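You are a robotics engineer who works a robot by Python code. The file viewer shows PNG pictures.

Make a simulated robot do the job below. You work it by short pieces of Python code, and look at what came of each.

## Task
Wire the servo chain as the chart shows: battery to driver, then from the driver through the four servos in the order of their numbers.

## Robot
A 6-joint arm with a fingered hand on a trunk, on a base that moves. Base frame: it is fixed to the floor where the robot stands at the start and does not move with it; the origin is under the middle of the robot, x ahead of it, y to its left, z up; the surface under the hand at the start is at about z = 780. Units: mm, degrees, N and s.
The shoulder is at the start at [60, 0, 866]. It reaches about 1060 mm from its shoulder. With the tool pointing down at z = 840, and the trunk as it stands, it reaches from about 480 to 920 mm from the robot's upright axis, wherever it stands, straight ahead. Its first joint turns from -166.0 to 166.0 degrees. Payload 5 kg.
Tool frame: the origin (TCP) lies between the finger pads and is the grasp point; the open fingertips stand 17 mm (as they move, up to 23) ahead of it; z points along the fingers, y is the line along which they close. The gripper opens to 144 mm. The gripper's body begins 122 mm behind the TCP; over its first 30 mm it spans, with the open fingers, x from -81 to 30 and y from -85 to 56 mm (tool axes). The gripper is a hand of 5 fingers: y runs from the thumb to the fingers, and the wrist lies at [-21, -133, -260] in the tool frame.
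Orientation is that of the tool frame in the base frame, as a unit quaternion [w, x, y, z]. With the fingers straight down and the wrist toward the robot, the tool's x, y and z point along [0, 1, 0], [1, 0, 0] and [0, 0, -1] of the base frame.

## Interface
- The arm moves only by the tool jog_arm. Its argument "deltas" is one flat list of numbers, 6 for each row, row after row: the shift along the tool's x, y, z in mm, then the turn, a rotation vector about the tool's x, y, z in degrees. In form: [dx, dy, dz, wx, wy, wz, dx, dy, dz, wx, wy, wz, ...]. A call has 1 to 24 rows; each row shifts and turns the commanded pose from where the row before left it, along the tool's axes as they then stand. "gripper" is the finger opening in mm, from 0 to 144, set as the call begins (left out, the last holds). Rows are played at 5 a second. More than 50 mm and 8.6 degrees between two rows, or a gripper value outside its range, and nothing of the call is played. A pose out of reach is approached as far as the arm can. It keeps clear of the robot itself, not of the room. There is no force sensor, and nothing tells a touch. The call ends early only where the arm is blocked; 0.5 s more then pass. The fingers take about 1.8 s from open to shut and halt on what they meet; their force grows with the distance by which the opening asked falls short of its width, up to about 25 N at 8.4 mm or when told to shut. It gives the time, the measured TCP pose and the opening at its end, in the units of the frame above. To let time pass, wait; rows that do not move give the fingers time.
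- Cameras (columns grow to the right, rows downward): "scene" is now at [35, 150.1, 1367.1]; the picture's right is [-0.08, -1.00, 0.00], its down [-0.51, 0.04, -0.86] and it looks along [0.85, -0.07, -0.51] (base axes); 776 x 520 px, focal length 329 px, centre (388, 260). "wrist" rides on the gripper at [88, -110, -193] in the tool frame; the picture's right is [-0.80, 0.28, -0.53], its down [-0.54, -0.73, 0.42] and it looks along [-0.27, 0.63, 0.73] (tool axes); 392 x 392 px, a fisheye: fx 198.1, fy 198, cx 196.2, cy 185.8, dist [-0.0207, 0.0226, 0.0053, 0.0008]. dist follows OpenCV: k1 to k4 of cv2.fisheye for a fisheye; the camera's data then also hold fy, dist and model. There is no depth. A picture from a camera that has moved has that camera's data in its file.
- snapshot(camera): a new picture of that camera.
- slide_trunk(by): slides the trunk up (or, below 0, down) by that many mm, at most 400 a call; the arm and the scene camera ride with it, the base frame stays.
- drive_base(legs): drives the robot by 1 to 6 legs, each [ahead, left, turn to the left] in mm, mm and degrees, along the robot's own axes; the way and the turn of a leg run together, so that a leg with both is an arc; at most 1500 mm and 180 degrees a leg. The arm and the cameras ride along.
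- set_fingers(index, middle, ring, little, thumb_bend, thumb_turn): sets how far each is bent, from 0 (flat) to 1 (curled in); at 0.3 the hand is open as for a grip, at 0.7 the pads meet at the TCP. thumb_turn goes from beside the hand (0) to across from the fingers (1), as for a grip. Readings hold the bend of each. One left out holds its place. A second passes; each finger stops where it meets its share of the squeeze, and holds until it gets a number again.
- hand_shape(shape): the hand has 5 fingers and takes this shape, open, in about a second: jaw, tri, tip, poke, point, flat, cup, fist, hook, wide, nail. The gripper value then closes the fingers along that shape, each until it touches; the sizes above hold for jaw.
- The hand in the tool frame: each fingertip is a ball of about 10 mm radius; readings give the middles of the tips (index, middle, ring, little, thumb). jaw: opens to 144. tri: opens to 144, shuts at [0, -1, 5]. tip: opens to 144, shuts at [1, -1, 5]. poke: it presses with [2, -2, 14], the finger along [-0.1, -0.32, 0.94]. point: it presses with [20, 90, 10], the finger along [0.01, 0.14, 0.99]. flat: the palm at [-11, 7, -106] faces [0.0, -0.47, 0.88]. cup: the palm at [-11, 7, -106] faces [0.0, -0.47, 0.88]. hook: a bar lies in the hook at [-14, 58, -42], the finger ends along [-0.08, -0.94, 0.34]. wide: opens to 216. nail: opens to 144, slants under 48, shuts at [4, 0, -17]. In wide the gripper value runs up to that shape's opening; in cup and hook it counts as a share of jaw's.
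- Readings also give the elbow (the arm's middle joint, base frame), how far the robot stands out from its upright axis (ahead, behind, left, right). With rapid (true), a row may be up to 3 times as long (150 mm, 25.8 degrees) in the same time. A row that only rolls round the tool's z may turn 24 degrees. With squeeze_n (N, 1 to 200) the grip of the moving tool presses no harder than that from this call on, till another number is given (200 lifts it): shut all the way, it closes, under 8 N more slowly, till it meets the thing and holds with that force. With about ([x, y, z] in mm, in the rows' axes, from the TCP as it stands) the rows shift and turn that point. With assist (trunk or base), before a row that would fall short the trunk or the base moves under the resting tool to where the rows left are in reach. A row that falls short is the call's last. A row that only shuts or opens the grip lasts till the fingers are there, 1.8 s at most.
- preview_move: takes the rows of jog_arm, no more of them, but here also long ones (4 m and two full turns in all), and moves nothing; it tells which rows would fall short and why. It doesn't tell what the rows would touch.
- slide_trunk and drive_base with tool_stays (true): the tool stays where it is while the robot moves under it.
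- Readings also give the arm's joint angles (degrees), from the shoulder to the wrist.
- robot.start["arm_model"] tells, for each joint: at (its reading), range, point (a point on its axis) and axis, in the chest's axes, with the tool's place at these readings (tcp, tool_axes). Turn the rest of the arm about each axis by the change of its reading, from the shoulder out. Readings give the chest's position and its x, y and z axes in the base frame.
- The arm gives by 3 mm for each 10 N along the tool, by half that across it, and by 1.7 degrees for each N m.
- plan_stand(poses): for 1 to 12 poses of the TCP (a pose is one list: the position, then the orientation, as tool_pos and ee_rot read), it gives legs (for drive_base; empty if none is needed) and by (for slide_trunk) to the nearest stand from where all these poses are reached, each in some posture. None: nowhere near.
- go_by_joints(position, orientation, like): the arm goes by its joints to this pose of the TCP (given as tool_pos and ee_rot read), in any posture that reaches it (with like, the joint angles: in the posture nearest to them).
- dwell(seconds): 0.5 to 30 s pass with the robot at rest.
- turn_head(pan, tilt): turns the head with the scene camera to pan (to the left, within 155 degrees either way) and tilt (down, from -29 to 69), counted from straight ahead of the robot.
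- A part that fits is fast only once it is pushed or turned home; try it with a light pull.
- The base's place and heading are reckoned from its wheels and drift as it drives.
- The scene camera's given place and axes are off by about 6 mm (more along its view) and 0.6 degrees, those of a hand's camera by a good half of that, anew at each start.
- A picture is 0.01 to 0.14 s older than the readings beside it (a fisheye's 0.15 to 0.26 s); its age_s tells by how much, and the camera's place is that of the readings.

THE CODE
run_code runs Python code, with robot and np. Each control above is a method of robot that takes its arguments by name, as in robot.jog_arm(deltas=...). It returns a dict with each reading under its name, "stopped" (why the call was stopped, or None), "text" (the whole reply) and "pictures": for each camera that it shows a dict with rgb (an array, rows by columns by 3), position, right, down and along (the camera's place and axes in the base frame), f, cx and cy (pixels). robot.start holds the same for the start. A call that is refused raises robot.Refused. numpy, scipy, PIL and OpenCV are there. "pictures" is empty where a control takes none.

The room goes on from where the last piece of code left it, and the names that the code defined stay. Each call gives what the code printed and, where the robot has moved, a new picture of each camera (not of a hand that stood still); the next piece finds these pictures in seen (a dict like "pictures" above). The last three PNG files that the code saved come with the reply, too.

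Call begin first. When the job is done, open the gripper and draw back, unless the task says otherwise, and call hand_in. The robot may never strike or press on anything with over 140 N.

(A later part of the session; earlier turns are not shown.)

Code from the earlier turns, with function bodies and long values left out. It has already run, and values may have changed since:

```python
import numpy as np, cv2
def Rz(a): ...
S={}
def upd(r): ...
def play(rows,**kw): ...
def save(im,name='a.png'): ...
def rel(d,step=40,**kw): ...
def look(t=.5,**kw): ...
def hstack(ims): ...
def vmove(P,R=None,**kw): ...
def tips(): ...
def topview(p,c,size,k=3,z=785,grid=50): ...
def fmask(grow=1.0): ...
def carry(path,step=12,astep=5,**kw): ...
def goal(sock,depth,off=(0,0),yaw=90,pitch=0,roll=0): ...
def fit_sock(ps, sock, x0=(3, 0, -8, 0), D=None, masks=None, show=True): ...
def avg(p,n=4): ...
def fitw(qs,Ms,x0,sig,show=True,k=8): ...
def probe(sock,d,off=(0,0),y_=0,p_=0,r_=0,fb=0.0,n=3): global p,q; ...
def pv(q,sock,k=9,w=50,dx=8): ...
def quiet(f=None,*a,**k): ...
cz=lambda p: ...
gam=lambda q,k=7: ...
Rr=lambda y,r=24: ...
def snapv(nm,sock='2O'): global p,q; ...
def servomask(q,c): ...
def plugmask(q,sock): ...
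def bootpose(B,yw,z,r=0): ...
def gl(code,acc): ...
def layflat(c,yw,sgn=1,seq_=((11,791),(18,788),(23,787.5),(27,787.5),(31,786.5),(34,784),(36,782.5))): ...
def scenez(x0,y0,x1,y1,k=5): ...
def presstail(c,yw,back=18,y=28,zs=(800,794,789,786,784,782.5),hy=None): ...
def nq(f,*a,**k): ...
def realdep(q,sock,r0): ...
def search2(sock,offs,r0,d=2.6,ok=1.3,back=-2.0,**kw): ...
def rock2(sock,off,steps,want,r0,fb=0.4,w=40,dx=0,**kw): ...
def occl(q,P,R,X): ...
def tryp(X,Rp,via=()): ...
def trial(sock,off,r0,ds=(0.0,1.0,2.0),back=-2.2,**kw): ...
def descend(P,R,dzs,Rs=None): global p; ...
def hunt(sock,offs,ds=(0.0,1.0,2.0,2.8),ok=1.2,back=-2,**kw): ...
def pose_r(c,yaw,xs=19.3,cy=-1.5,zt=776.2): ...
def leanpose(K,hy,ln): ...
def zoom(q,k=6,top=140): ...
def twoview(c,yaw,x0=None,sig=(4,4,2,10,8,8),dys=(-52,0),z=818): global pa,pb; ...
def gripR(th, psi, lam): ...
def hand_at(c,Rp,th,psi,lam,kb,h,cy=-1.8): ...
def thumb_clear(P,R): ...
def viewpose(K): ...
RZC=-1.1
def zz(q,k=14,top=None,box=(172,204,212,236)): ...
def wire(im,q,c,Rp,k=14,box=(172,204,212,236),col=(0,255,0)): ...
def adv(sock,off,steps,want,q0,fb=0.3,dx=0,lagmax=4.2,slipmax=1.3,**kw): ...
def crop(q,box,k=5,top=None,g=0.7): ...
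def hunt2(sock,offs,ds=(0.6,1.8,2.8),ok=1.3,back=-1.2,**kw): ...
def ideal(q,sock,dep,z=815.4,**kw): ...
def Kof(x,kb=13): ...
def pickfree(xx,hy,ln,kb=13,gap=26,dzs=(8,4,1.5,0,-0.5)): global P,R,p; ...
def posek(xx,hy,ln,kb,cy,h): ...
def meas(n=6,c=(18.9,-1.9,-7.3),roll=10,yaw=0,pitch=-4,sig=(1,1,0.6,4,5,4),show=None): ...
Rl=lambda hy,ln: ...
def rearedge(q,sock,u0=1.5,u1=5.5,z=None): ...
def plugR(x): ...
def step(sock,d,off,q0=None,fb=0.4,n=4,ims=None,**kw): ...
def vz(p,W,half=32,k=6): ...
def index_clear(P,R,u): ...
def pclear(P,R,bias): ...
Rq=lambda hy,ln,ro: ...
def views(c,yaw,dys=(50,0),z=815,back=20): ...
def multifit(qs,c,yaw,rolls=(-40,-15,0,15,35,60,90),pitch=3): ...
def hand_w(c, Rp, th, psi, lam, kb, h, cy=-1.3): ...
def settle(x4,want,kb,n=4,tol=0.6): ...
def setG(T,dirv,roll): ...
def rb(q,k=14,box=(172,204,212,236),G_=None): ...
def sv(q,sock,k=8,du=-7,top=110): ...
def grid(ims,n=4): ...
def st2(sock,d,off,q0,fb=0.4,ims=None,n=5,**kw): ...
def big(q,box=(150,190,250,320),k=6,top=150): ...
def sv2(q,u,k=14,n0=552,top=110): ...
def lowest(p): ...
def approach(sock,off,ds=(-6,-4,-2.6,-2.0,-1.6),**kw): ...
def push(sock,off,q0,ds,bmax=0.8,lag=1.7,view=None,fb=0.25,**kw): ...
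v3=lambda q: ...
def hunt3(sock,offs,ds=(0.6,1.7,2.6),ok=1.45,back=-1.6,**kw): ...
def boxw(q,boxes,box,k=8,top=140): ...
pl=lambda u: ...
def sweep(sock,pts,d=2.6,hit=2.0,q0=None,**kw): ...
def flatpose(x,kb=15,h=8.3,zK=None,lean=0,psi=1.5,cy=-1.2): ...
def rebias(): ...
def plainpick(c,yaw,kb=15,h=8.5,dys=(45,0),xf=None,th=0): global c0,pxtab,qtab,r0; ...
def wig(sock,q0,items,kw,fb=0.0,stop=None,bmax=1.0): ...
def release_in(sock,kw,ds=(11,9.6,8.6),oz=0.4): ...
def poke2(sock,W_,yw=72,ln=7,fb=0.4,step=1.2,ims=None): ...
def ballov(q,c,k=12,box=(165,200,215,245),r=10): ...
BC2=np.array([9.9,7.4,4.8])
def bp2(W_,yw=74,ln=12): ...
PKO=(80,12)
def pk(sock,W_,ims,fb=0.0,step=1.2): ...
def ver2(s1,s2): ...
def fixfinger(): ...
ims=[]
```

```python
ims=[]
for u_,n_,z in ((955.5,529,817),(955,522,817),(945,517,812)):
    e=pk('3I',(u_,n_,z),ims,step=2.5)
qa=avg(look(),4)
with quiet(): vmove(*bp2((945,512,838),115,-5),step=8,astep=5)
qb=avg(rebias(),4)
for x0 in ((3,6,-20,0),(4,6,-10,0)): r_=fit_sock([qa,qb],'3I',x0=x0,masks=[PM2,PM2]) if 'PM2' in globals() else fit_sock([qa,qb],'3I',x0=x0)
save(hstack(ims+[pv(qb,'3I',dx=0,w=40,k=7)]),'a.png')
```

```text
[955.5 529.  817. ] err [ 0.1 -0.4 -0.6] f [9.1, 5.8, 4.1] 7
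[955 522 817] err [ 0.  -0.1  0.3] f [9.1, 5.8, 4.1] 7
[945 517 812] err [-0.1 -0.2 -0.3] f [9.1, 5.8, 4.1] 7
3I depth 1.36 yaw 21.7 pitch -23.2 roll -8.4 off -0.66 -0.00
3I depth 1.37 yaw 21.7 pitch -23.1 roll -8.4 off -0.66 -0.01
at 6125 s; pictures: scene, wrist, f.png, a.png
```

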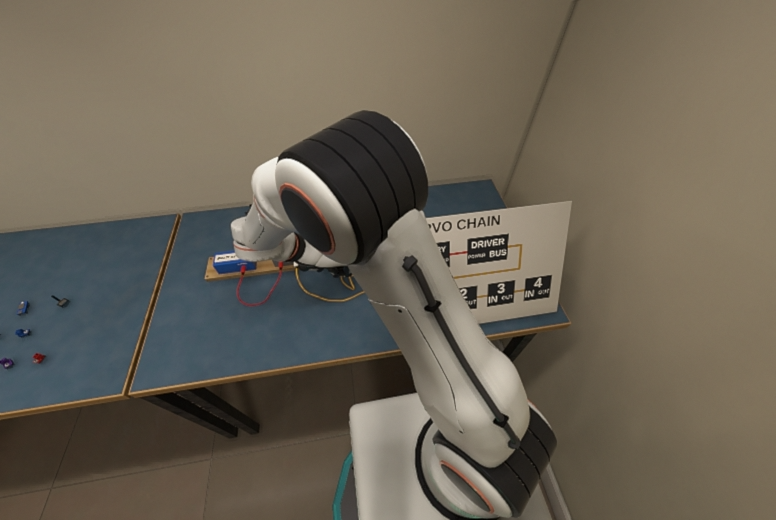

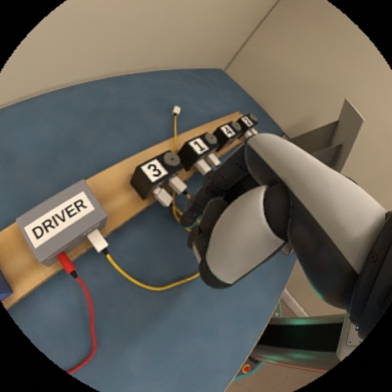

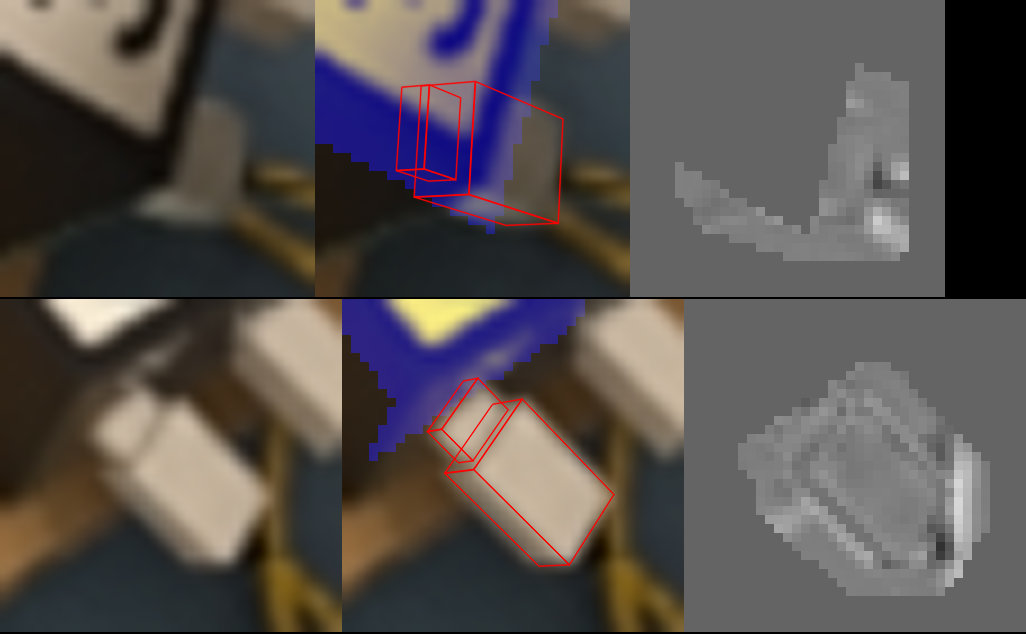

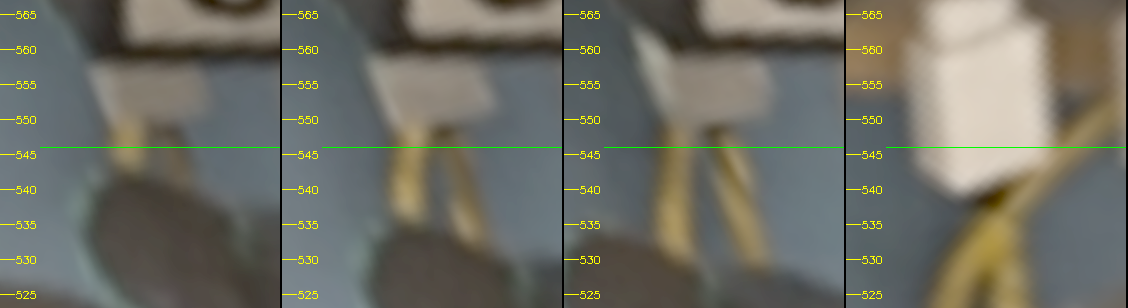

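```python
def arc(ps,dl,r):
    a,b=np.radians([ps,dl]); return (951+r*np.sin(a)*np.cos(b),568-r*np.cos(a)*np.cos(b),815.5-r*np.sin(b))
with quiet(): vmove(*bp2((974,516,828),*PKO),step=10,astep=5); rebias(); vmove(*bp2((974,518,803),*PKO),step=5)
ims=[]
for it in ((28,23,53),(27,27,46),(26,28,42.5),(23,25,41.5),(19,21,41),(15,16.5,40.6),(11,12.5,40.3),(7,8.5,40)):
    e=pk('3I',arc(*it),ims,step=1.6,fb=0.5 if it[2]>45 else 0)
    if e[1]<-4: break
save(grid(ims,4),'a.png')
```

```text
[973.9 524.9 794.8] err [1.2 0.1 0.5] f [6.7, 6.4, 2.4] 6
[969.6 531.5 794.6] err [-0.3 -3.8 -1.4] f [8.9, 8.5, 3.9] 6
[967.4 534.3 795.5] err [ 1.  -6.3 -2.6] f [9.6, 7.0, 3.1] 6
at 6137 s; pictures: scene, wrist, a.png
```

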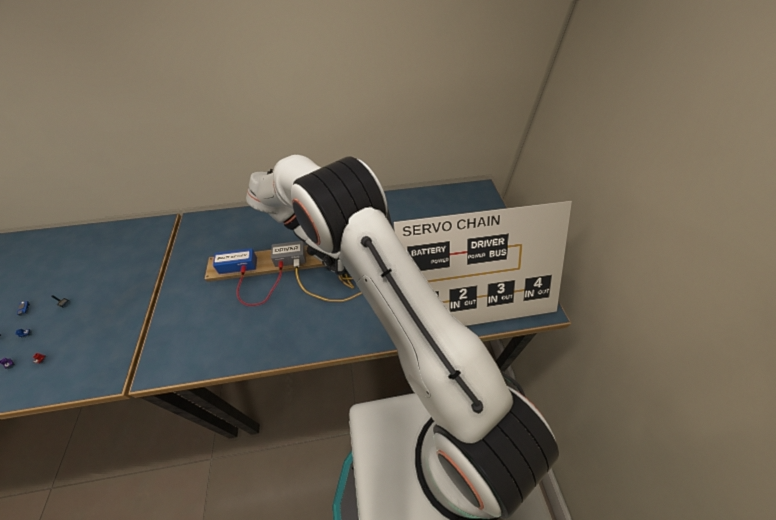

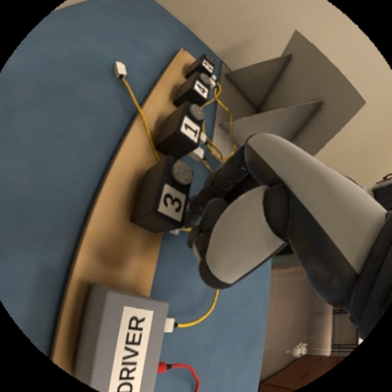

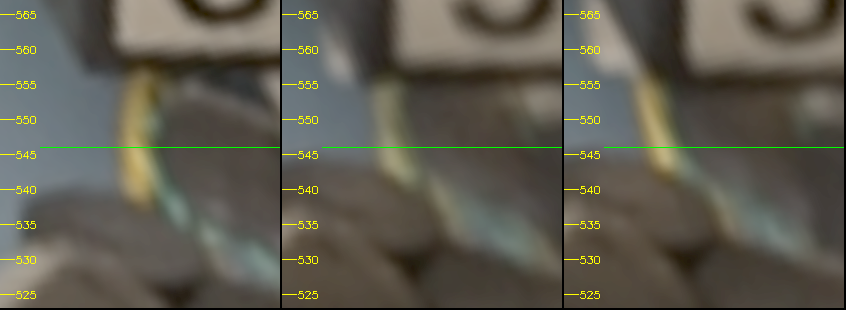

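```python
with quiet():
    vmove(*bp2((970,518,797),*PKO),step=8); vmove(*bp2((966,512,835),*PKO),step=8); vmove(np.array([965,505,860.]),Rl(120,0),step=12,astep=6)
upd(robot.hand_shape(shape='nail'))
with quiet(): play([[0]*6]*2,gripper=23,squeeze_n=200)
qa=avg(rebias(),4)
save(topview(qa,(960,530),(130,110),k=7,z=785,grid=20),'a.png')
```

```text
at 6146 s; pictures: scene, wrist, a.png
```

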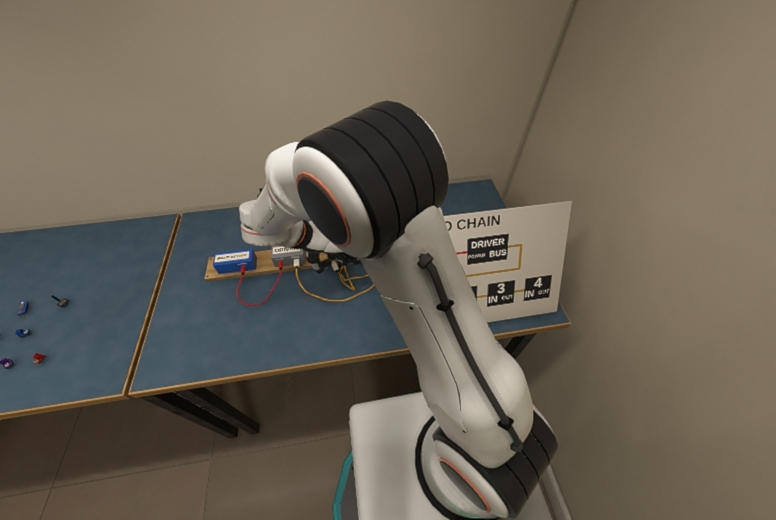

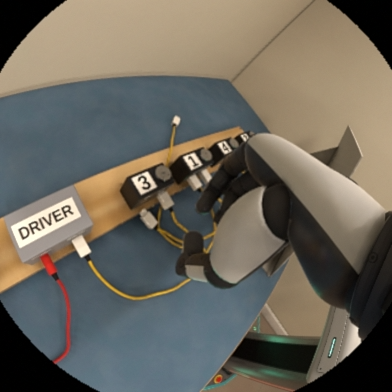

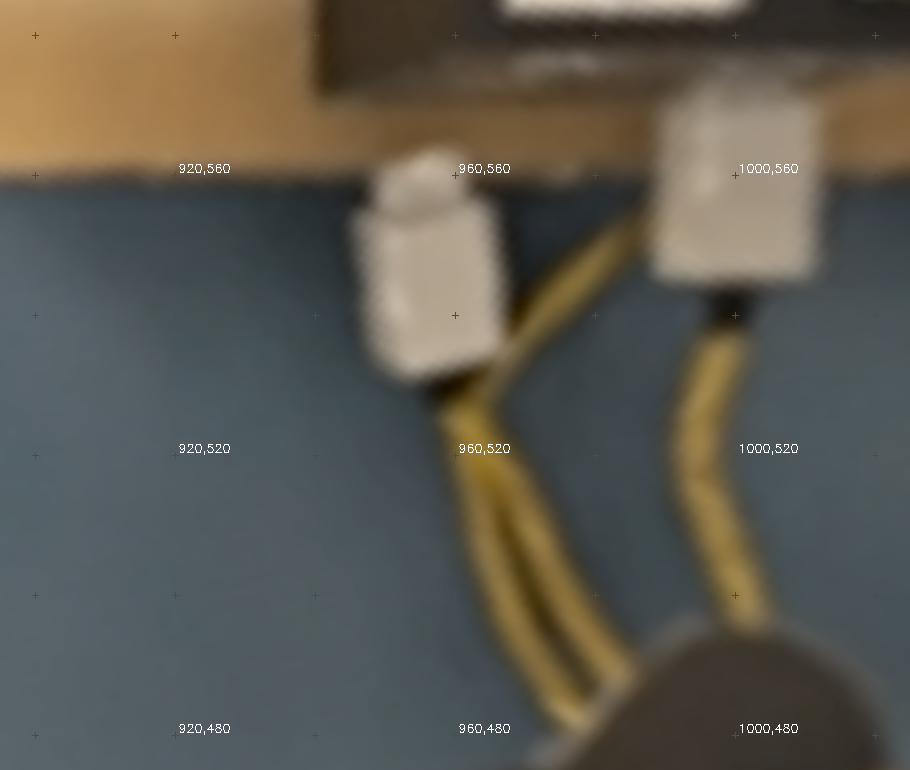

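```python
with quiet(): vmove(np.array([950,505,870.]),Rl(70,0),step=15,astep=7)
fixfinger(); PKO=(35,0)
print(pclear(*bp2((954,537,797),*PKO),S['bias']))
with quiet(): vmove(*bp2((953,532,845),*PKO),step=12,astep=6); rebias(); vmove(*bp2((953.5,537,812),*PKO),step=8); rebias()
ims=[]
for W1 in ((953.5,537.5,803),(953.5,537.5,799.5),(953.5,537.5,796.8),(951,531,795),(946,521,794),(938,503,794),(930,486,794)):
    P,R=bp2(W1,*PKO)
    with quiet(): vmove(P,R,step=3.5); p=look()
    e=p['Pv']-P; print(W1,e.round(1)); ims.append(cz(p))
    if e[2]>4.5 or abs(e[1])>5: break
with quiet(): rel((0,0,8),step=3); vmove(np.array([935,470,850.]),Rl(95,0),step=12,astep=7)
upd(robot.hand_shape(shape='nail'))
with quiet(): play([[0]*6]*2,gripper=23,squeeze_n=200); vmove(np.array([950,455,840.]),Rl(130,0),step=12,astep=7)
qa=avg(rebias(),4); save(grid(ims,4),'b.png')
save(topview(qa,(945,510),(130,110),k=7,z=785,grid=20),'a.png')
```

```text
(np.float64(0.0), {'board': (2, 'palm')})
(953.5, 537.5, 803) [-1.3  0.4  3.2]
(953.5, 537.5, 799.5) [-2.1  0.6  4.6]
at 6167 s; pictures: scene, wrist, b.png, a.png
```

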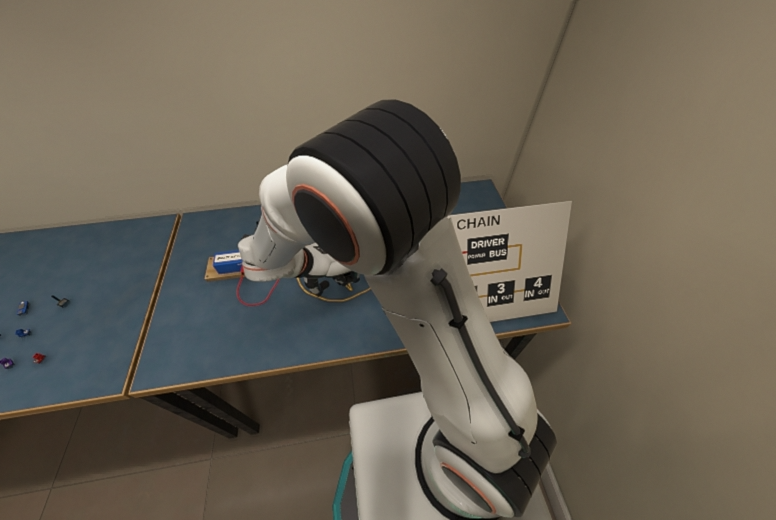

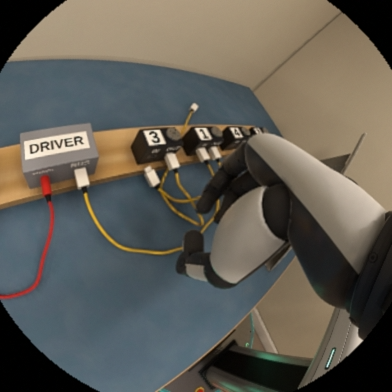

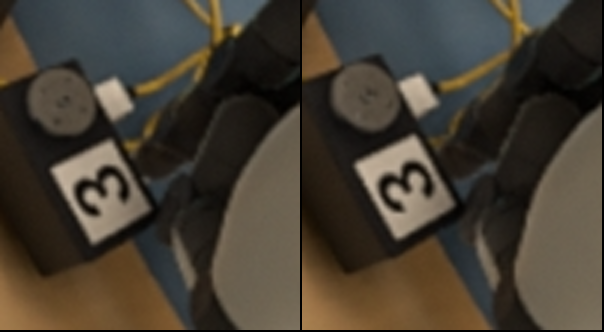

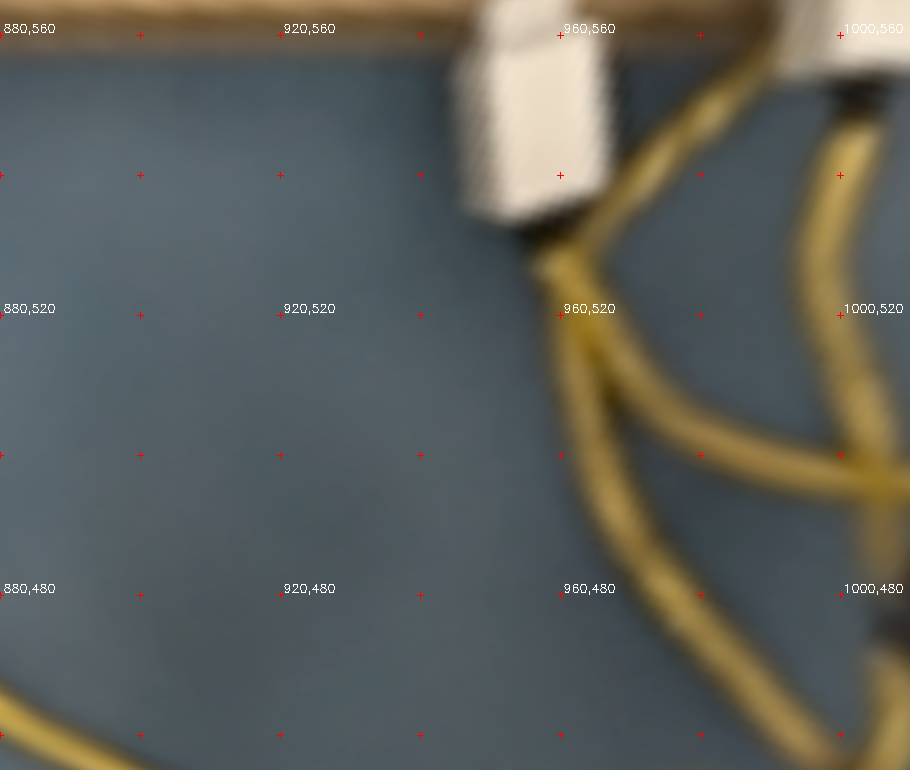

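```python
with quiet(): vmove(np.array([945,490,870.]),Rl(75,-10),step=18,astep=8)
fixfinger(); PKO=(60,-20)
print(pclear(*bp2((954,537,797),*PKO),S['bias']))
with quiet(): vmove(*bp2((952,528,835),*PKO),step=14,astep=6); rebias(); vmove(*bp2((953,537,810),*PKO),step=8); rebias()
ims=[]
for W1 in ((953,538,803),(953,538,799.5),(953,538,797),(950.5,531,795),(945,521,794),(936,503,794),(926,486,794)):
    P,R=bp2(W1,*PKO)
    with quiet(): vmove(P,R,step=3.5); p=look()
    e=p['Pv']-P; print(W1,e.round(1)); ims.append(cz(p))
    if e[2]>6 or abs(e[1])>5: break
with quiet(): rel((0,0,8),step=3); vmove(np.array([935,465,850.]),Rl(100,0),step=14,astep=8)
upd(robot.hand_shape(shape='nail'))
with quiet(): play([[0]*6]*2,gripper=23,squeeze_n=200); vmove(np.array([950,450,840.]),Rl(130,0),step=12,astep=8)
qa=avg(rebias(),4); save(grid(ims,4),'b.png')
save(topview(qa,(945,510),(130,110),k=7,z=785,grid=20),'a.png')
```

```text
(np.float64(0.0), {})
(953, 538, 803) [ 0.7 -1.7  0.9]
(953, 538, 799.5) [ 0.5 -2.2  0.8]
(953, 538, 797) [ 0.1 -1.6  0.4]
(950.5, 531, 795) [-0.  -1.1 -0. ]
(945, 521, 794) [-0.6 -1.1  0.6]
(936, 503, 794) [ 0.  -0.5  0.3]
(926, 486, 794) [ 0.1 -0.6  0.2]
at 6196 s; pictures: scene, wrist, b.png, a.png
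```

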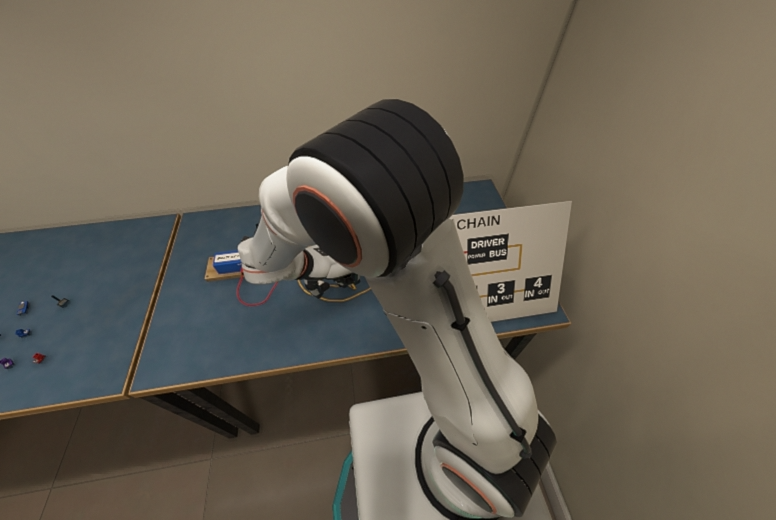

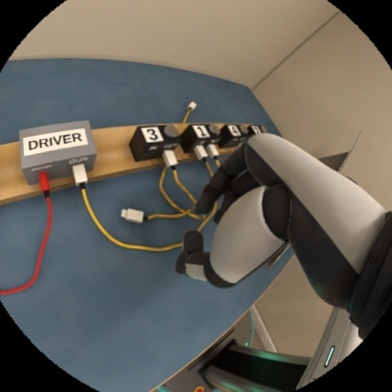

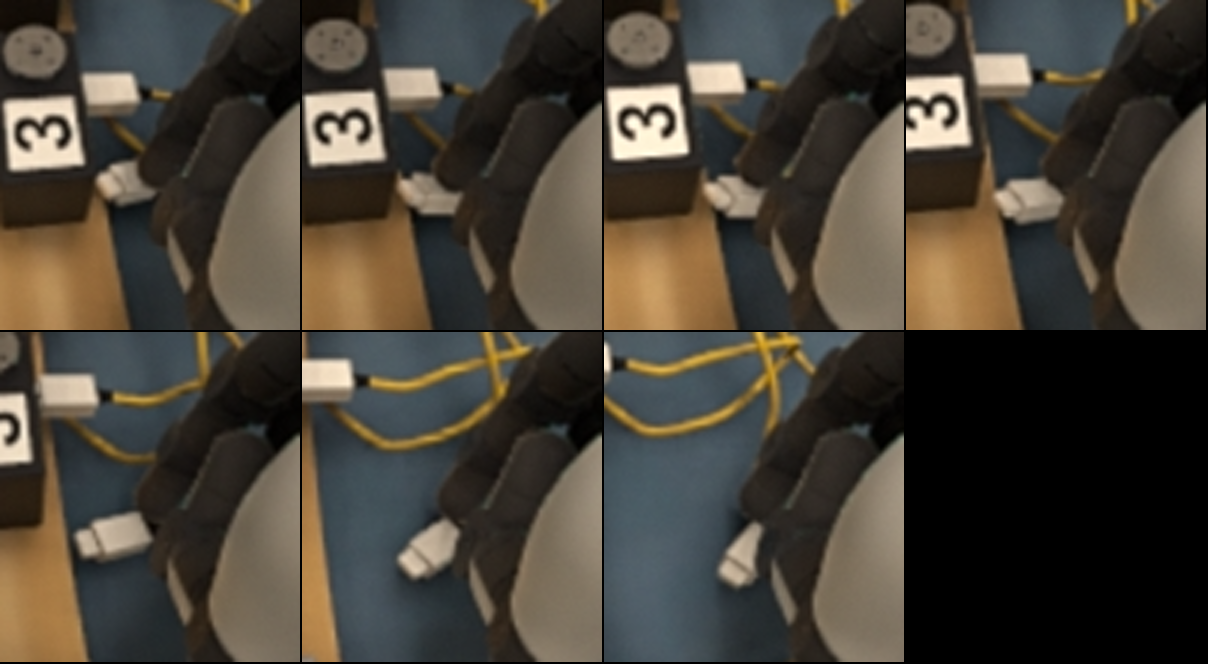

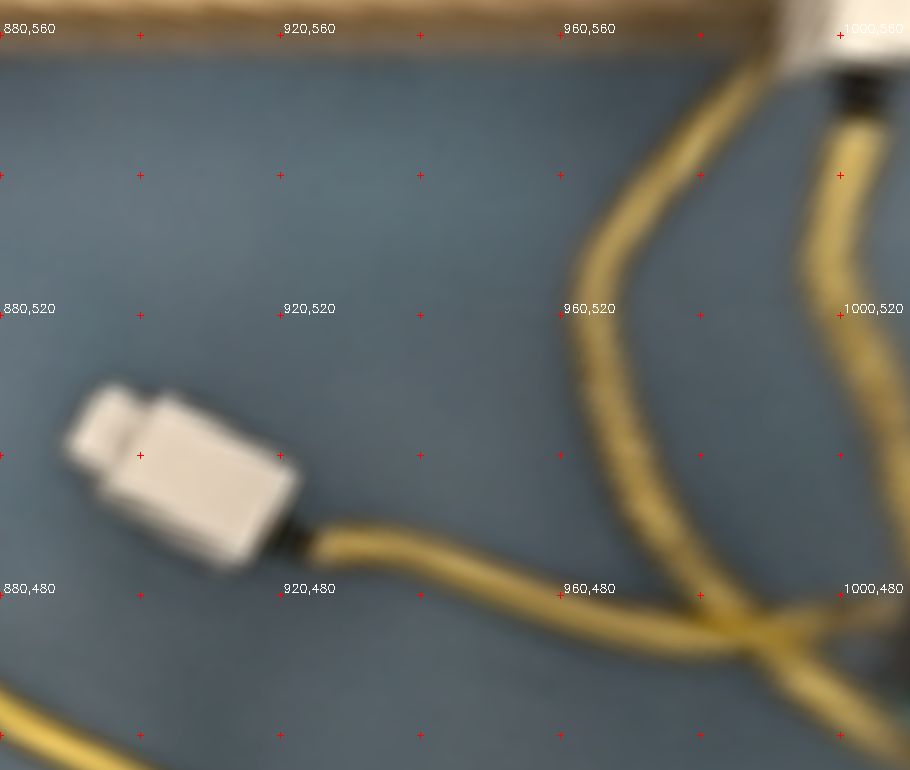

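```python
x,ims=fitw([qa],[fmask(2)],(899,501,783.1,149,0,0),(4,4,0.1,6,1,4)); x,ims=fitw([qa],[fmask(2)],x,(4,4,0.1,6,1,4))
xD=x.copy(); xD[4]=0; xD[5]=0
P,R=hand_at(xD[:3],plugR(xD),0,1,3,15,8.5,-1.2); pc=pclear(P,R,S['bias']); print(pc)
if pc[1].get('board',(30,))[0]>=0: print(plainpick(None,None,xf=xD,kb=14))
```

```text
[899.02 501.99 783.11 148.8    0.88  -0.72] cost 87.3 575
[899.   502.   783.11 148.57   1.55  -0.7 ] cost 85.5 574
(np.float64(0.0), {'board': (5, 'knuckles')})
18 [-0.22  0.33  0.31] [-0.34 -0.37 -0.94] 4 22.0
9 [ 0.25 -0.08 -0.08] [-0.34 -0.36 -0.92] 4 22.0
[898.86 501.33 783.17 148.15   4.64  -1.37] cost 207.9 536
5 [ 0.08  0.4  -0.27] [-0.39 -0.44 -1.05] 4 22.0
2.5 [ 0.08 -0.84  0.05] [-0.43 -0.4  -1.01] 4 22.0
1 [ 0.13 -0.01  0.4 ] [-0.4  -0.38 -1.01] 4 23.0
0 [ 0.08 -0.15  1.14] [-0.36 -0.39 -1.  ] 4 22.9
[898.94 501.37 783.17 148.23   4.9    0.44] cost 246.5 584
K [ 3.8 -1.  -8.7] [-0.3 -1.   1.4]
([3.8, 14.6, -15.7], [2.9, -16.4, -17.5], 9.9)
[898.76 501.69 783.21 151.46   5.89   1.49] cost 78.9 394
T [25.29 -1.23 -8.67] rpy [-1.2  2.2  2.4]
  hand [ 0.43  0.61  1.    0.69 -1.61  0.86] tip [ 25.73  -2.16 -10.3 ] px [181.33 215.37] [186.65 218.23] rms 6.7 con 118
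  hand [ 0.77  1.18  1.15 -0.42 -2.44  0.44] tip [ 26.07  -2.58 -10.78] px [181.16 215.39] [186.44 218.33] rms 6.9 con 113
   c [ 19.07  -2.25 -10.77] rpy [-0.8  2.7 -0. ] gap 9.3 ([3.8, 14.6, -15.7], [2.9, -16.4, -17.5], 9.3) Pv [915.2 493.7 792.7] 4
True
at 6213 s; pictures: scene, wrist, f.png, a.png
```

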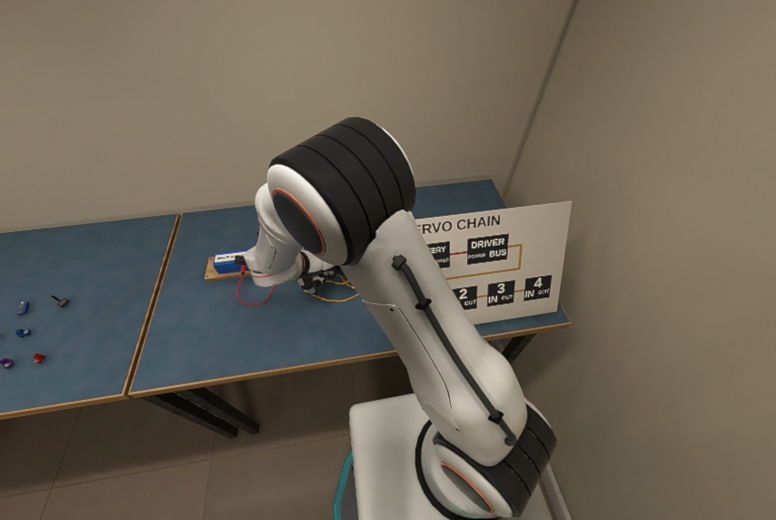

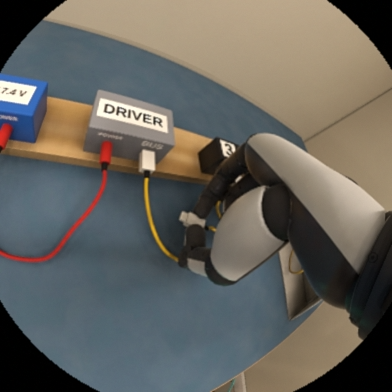

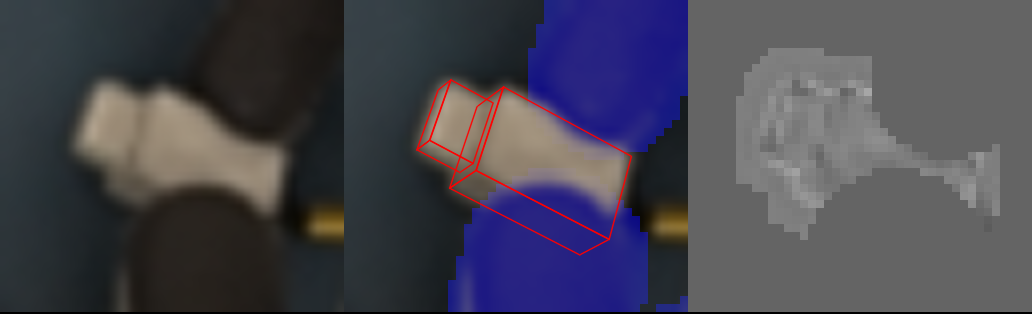

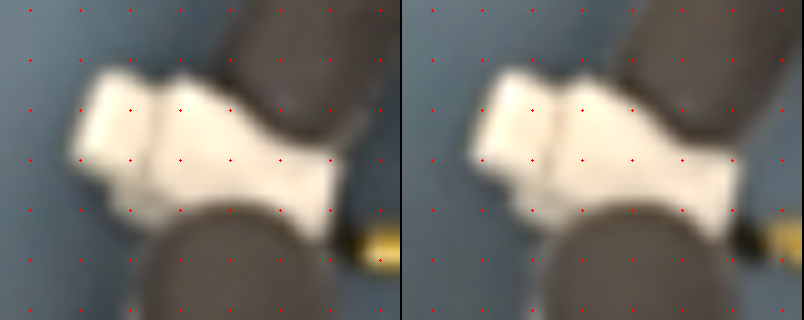

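```python
setG((25.35,-1.55,-8.6),(1,-0.03,0.025),-1.0)
kw=dict(p_=15,y_=-3); off=(0,0.3); S['off']=off; S['kw']=kw
P4,R4=goal('3I',-6,off=off,yaw=87,pitch=15); R4c=R4@Rz(RZC)
with quiet(): ok=carry([(np.array([918,488,818.]),Rl(135,0)),(np.array([935,500,836.]),Rl(100,8)),(P4+[0,-6,20],R4c)],step=12)
rebias(); print(ok,tips()); qv=avg(look(),3)
ok=ok and descend(P4,R4c,(10,3,0))
seq=[]; ref=avg(look(),2); WBOOT=(200,218,207,225)
if ok:
    q0=approach('3I',off,ds=(-4,-2.6,-1.8),**kw)
    real,q=wig('3I',q0,[(0,0,0.3),(1.5,0,0.4),(2.6,0,0.6),(2.9,0,0.8,dict(r_=1.5)),(2.9,0,0.7,dict(r_=-1.5)),(3.5,0,0.6,dict(p_=14)),(3.8,0,0.5,dict(p_=13,r_=1.2)),(3.9,0,0.4,dict(p_=12.5,r_=-1.5))],kw,bmax=1.8)
    save(hstack([zz(qv,top=120,k=10),zz(q0,top=110,k=10),zz(q,top=110,k=10)]),'a.png')
```

```text
True ([3.8, 14.6, -15.7], [2.9, -16.4, -17.5], 9.3)
10 [ 0.01  0.9  -0.04] [-0.08 -0.41 -0.92] 7 9.3
3 [-0.1   0.19 -0.29] [-0.15 -0.4  -0.91] 7 9.3
0 [-0.17 -0.43 -0.13] [-0.25 -0.43 -0.89] 7 9.3
at [ 0.08 -0.66  0.6 ]
(0, 0, 0.3) [0.2 1.  0.3] b [0.03 0.02] real 0.9 ([3.8, 14.6, -15.7], [2.9, -16.4, -17.5], 9.2)
(1.5, 0, 0.4) [0.3 1.  0.3] b [0.   0.11] real 1.0 ([3.8, 14.6, -15.7], [2.9, -16.4, -17.5], 9.2)
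(2.6, 0, 0.6) [-0.2  2.   0.7] b [ 0.17 -0.15] real 1.9 ([3.8, 14.6, -15.7], [2.9, -16.4, -17.5], 9.2)
(2.9, 0, 0.8, {'r_': 1.5}) [0.4 2.1 0.7] b [ 0.24 -0.14] real 1.9 ([3.8, 14.6, -15.7], [2.9, -16.4, -17.5], 9.3)
(2.9, 0, 0.7, {'r_': -1.5}) [0.4 2.2 0.2] b [ 0.3  -0.05] real 1.9 ([3.8, 14.6, -15.7], [2.4, -16.2, -18.0], 9.3)
(3.5, 0, 0.6, {'p_': 14}) [0.1 2.3 0.4] b [ 0.15 -0.34] real 2.3 ([3.8, 14.6, -15.7], [2.8, -16.1, -18.0], 9.3)
(3.8, 0, 0.5, {'p_': 13, 'r_': 1.2}) [0.1 2.1 0.5] b [ 0.18 -0.25] real 2.0 ([3.8, 14.6, -15.7], [2.8, -16.1, -18.0], 8.7)
(3.9, 0, 0.4, {'p_': 12.5, 'r_': -1.5}) [0.3 2.2 0.1] b [ 0.08 -0.22] real 2.3 ([3.8, 14.6, -15.7], [2.8, -16.1, -18.0], 8.7)
at 6235 s; pictures: scene, wrist, b.png, a.png
```

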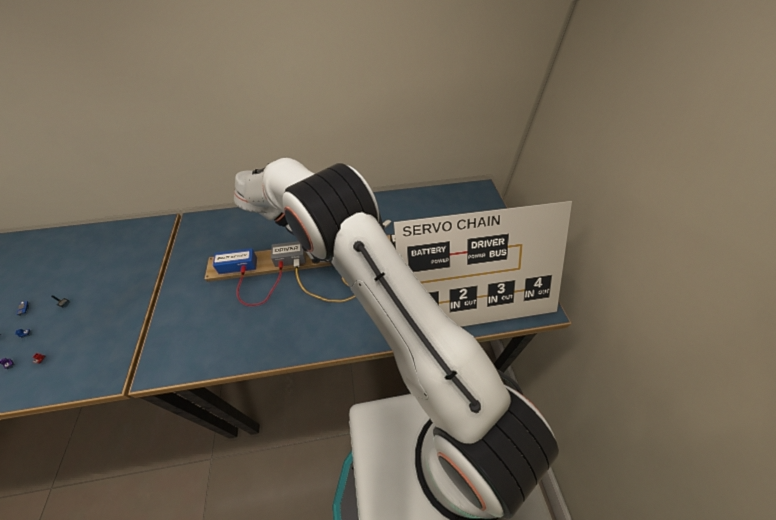

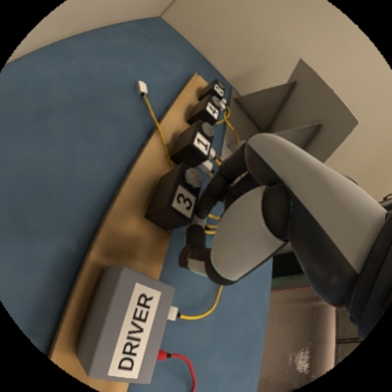

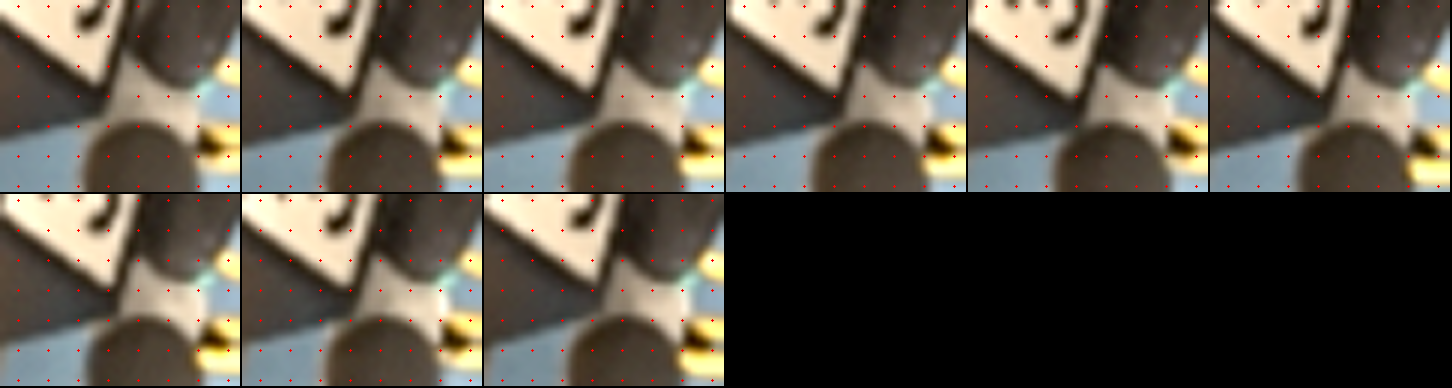

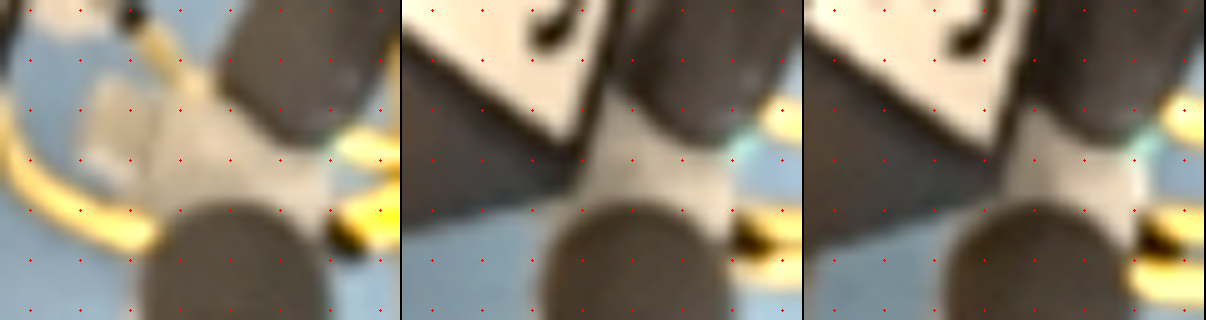

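```python
ims=[]
def stp(d,ou,oz,show=True,**k):
    with quiet(): e=probe('3I' if 'SK' not in globals() else SK,d,off=(ou,oz),n=1,**k)
    print((d,ou,oz),k,e.round(1),S['r']['finger_gap'])
    if show: ims.append(pv(avg(seq[-1],2),SK,dx=0,w=36,k=7))
    return e
def sq(n):
    with quiet(): play([[0]*6]*2,gripper=0,squeeze_n=n)
SK='3I'
stp(4.2,0,0.3,False,p_=11,y_=-2,r_=0); stp(4.5,0,0.2,False,p_=9.5,y_=-2,r_=-3); sq(4.5)
stp(4.4,0,0.2,False,p_=7.5,y_=-2,r_=-7); stp(4.5,0,0.4,False,p_=5.5,y_=-1.5,r_=-10.5); stp(4.6,0,0.8,p_=3.5,y_=-1,r_=-14)
stp(5.0,0,1.3,p_=2.5,r_=-11); sq(10)
stp(5.9,0.2,1.8,p_=2,r_=-12); stp(6.6,0.2,2.1,p_=2,r_=-10); sq(17)
stp(7.6,0.2,2.4,p_=2,r_=-11.5); e=stp(8.6,0.2,2.4,p_=1.5,r_=-10)
save(grid(ims,3),'a.png'); print(round(index_clear(seq[-1]['Pv'],seq[-1]['Rv'],951),1))
```

```text
(4.2, 0, 0.3) {'p_': 11, 'y_': -2, 'r_': 0} [0.1 2.6 0.4] 8.7
(4.5, 0, 0.2) {'p_': 9.5, 'y_': -2, 'r_': -3} [-0.3  2.8 -0.1] 8.8
(4.4, 0, 0.2) {'p_': 7.5, 'y_': -2, 'r_': -7} [-0.1  3.5  0.2] 9.8
(4.5, 0, 0.4) {'p_': 5.5, 'y_': -1.5, 'r_': -10.5} [-0.2  3.7  0. ] 9.8
(4.6, 0, 0.8) {'p_': 3.5, 'y_': -1, 'r_': -14} [-0.   3.7  0.2] 9.3
(5.0, 0, 1.3) {'p_': 2.5, 'r_': -11} [-0.2  3.9  0.3] 9.0
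(5.9, 0.2, 1.8) {'p_': 2, 'r_': -12} [0.4 4.6 0.9] 8.9
(6.6, 0.2, 2.1) {'p_': 2, 'r_': -10} [0.1 4.9 1.6] 8.8
(7.6, 0.2, 2.4) {'p_': 2, 'r_': -11.5} [0.6 5.  1.3] 8.0
(8.6, 0.2, 2.4) {'p_': 1.5, 'r_': -10} [0.6 5.1 1. ] 8.0
-0.1
at 6250 s; pictures: scene, wrist, a.png
```

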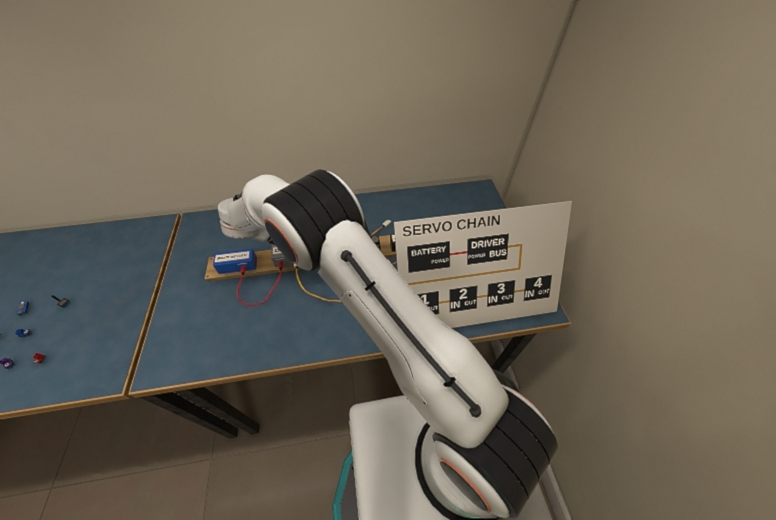

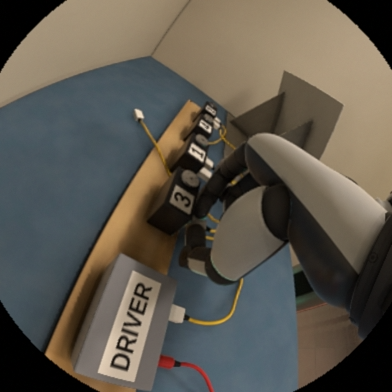

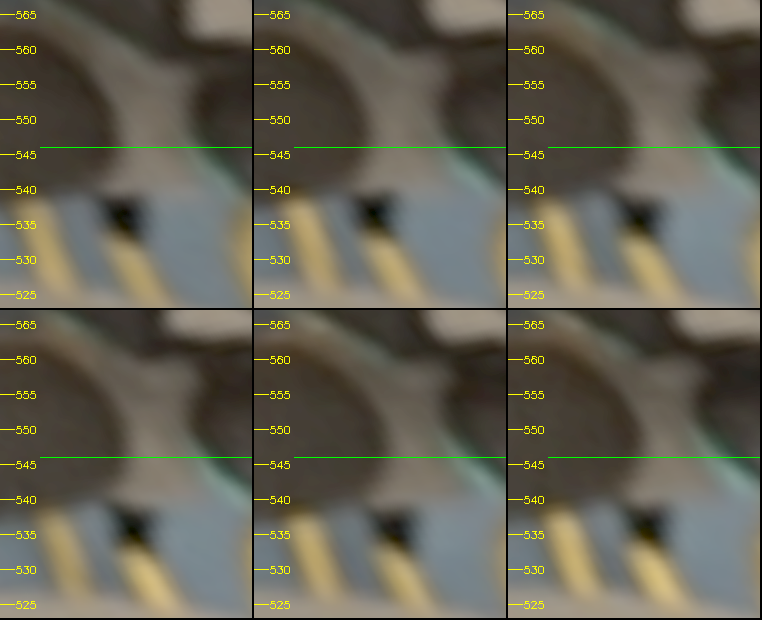

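```python
ims=[]
stp(6.4,0,1.5,False,p_=2,r_=-12); sq(7)
stp(6.2,0,0.2,p_=2,r_=-15); stp(6.2,-0.2,-1.0,p_=2,r_=-18); stp(6.5,-0.3,-1.6,p_=2,r_=-16); sq(16)
stp(7.6,-0.3,-1.6,p_=2,r_=-17); stp(8.6,-0.3,-1.5,p_=1.5,r_=-15.5)
save(grid(ims,5),'a.png'); print(round(index_clear(seq[-1]['Pv'],seq[-1]['Rv'],951),1))
```

```text
(6.4, 0, 1.5) {'p_': 2, 'r_': -12} [0.2 4.7 0.7] 8.0
(6.2, 0, 0.2) {'p_': 2, 'r_': -15} [-0.8  4.6  0.3] 8.8
(6.2, -0.2, -1.0) {'p_': 2, 'r_': -18} [-0.5  4.8 -1.1] 8.8
(6.5, -0.3, -1.6) {'p_': 2, 'r_': -16} [-0.9  4.7 -1.6] 8.8
(7.6, -0.3, -1.6) {'p_': 2, 'r_': -17} [ 0.1  4.9 -2. ] 7.5
(8.6, -0.3, -1.5) {'p_': 1.5, 'r_': -15.5} [ 0.1  5.3 -1.8] 7.6
-0.4
at 6259 s; pictures: scene, wrist, a.png
```

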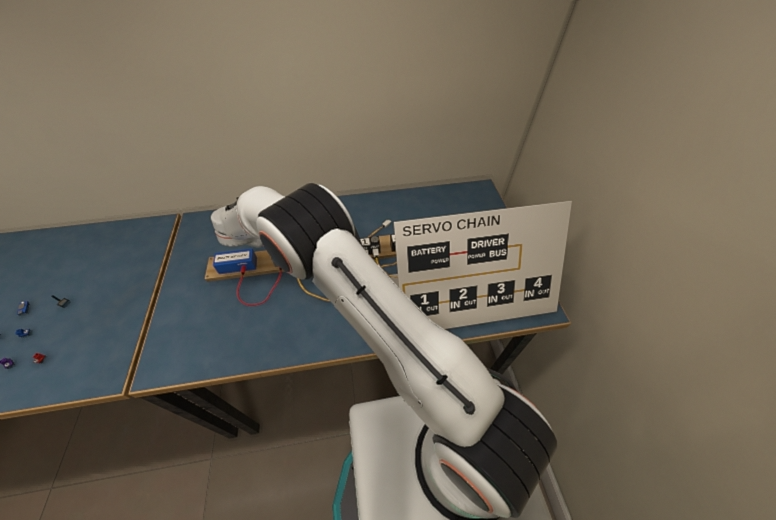

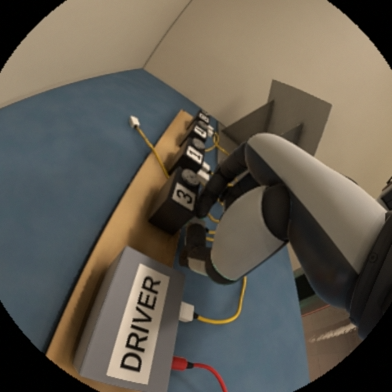

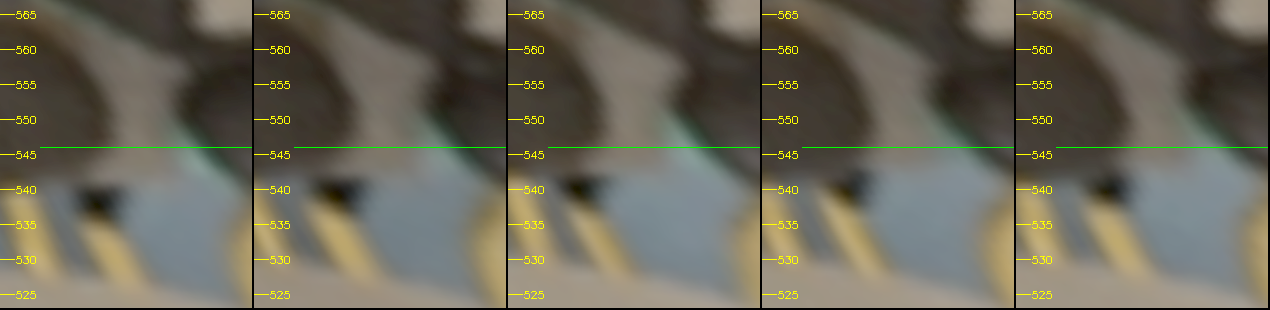

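```python
ims=[]; sq(22)
for d,oz,p_,r_,y_ in ((9.5,-0.8,2,-14.5,0),(10.3,-0.6,1,-16,0.8),(11.1,-0.4,2.5,-14,-0.5),(11.9,-0.4,1,-15.5,0.8),(12.6,-0.2,2.5,-13.5,-0.5),(13.2,-0.2,1.2,-15,0.5),(13.8,0,2.2,-13.3,0),(14.2,0,1.2,-14.5,0.5)):
    e=stp(d,-0.2,oz,p_=p_,r_=r_,y_=y_)
    if d-e[1]>6.8 or S['r']['finger_gap']<5 or e[1]>10.3: break
save(grid(ims,4),'a.png'); print(round(index_clear(seq[-1]['Pv'],seq[-1]['Rv'],951),1))
```

```text
(9.5, -0.2, -0.8) {'p_': 2, 'r_': -14.5, 'y_': 0} [ 0.2  6.5 -1.5] 7.9
(10.3, -0.2, -0.6) {'p_': 1, 'r_': -16, 'y_': 0.8} [ 0.   7.7 -0.9] 7.9
(11.1, -0.2, -0.4) {'p_': 2.5, 'r_': -14, 'y_': -0.5} [ 0.2  8.5 -0.8] 7.9
(11.9, -0.2, -0.4) {'p_': 1, 'r_': -15.5, 'y_': 0.8} [-0.2  9.4 -0.9] 7.5
(12.6, -0.2, -0.2) {'p_': 2.5, 'r_': -13.5, 'y_': -0.5} [ 0.2  9.8 -0.6] 7.5
(13.2, -0.2, -0.2) {'p_': 1.2, 'r_': -15, 'y_': 0.5} [ 0.1  9.9 -0.4] 7.4
(13.8, -0.2, 0) {'p_': 2.2, 'r_': -13.3, 'y_': 0} [ 0.1 10.  -0.5] 7.0
(14.2, -0.2, 0) {'p_': 1.2, 'r_': -14.5, 'y_': 0.5} [-0.2 10.2 -0.2] 7.0
0.4
at 6269 s; pictures: scene, wrist, a.png
```

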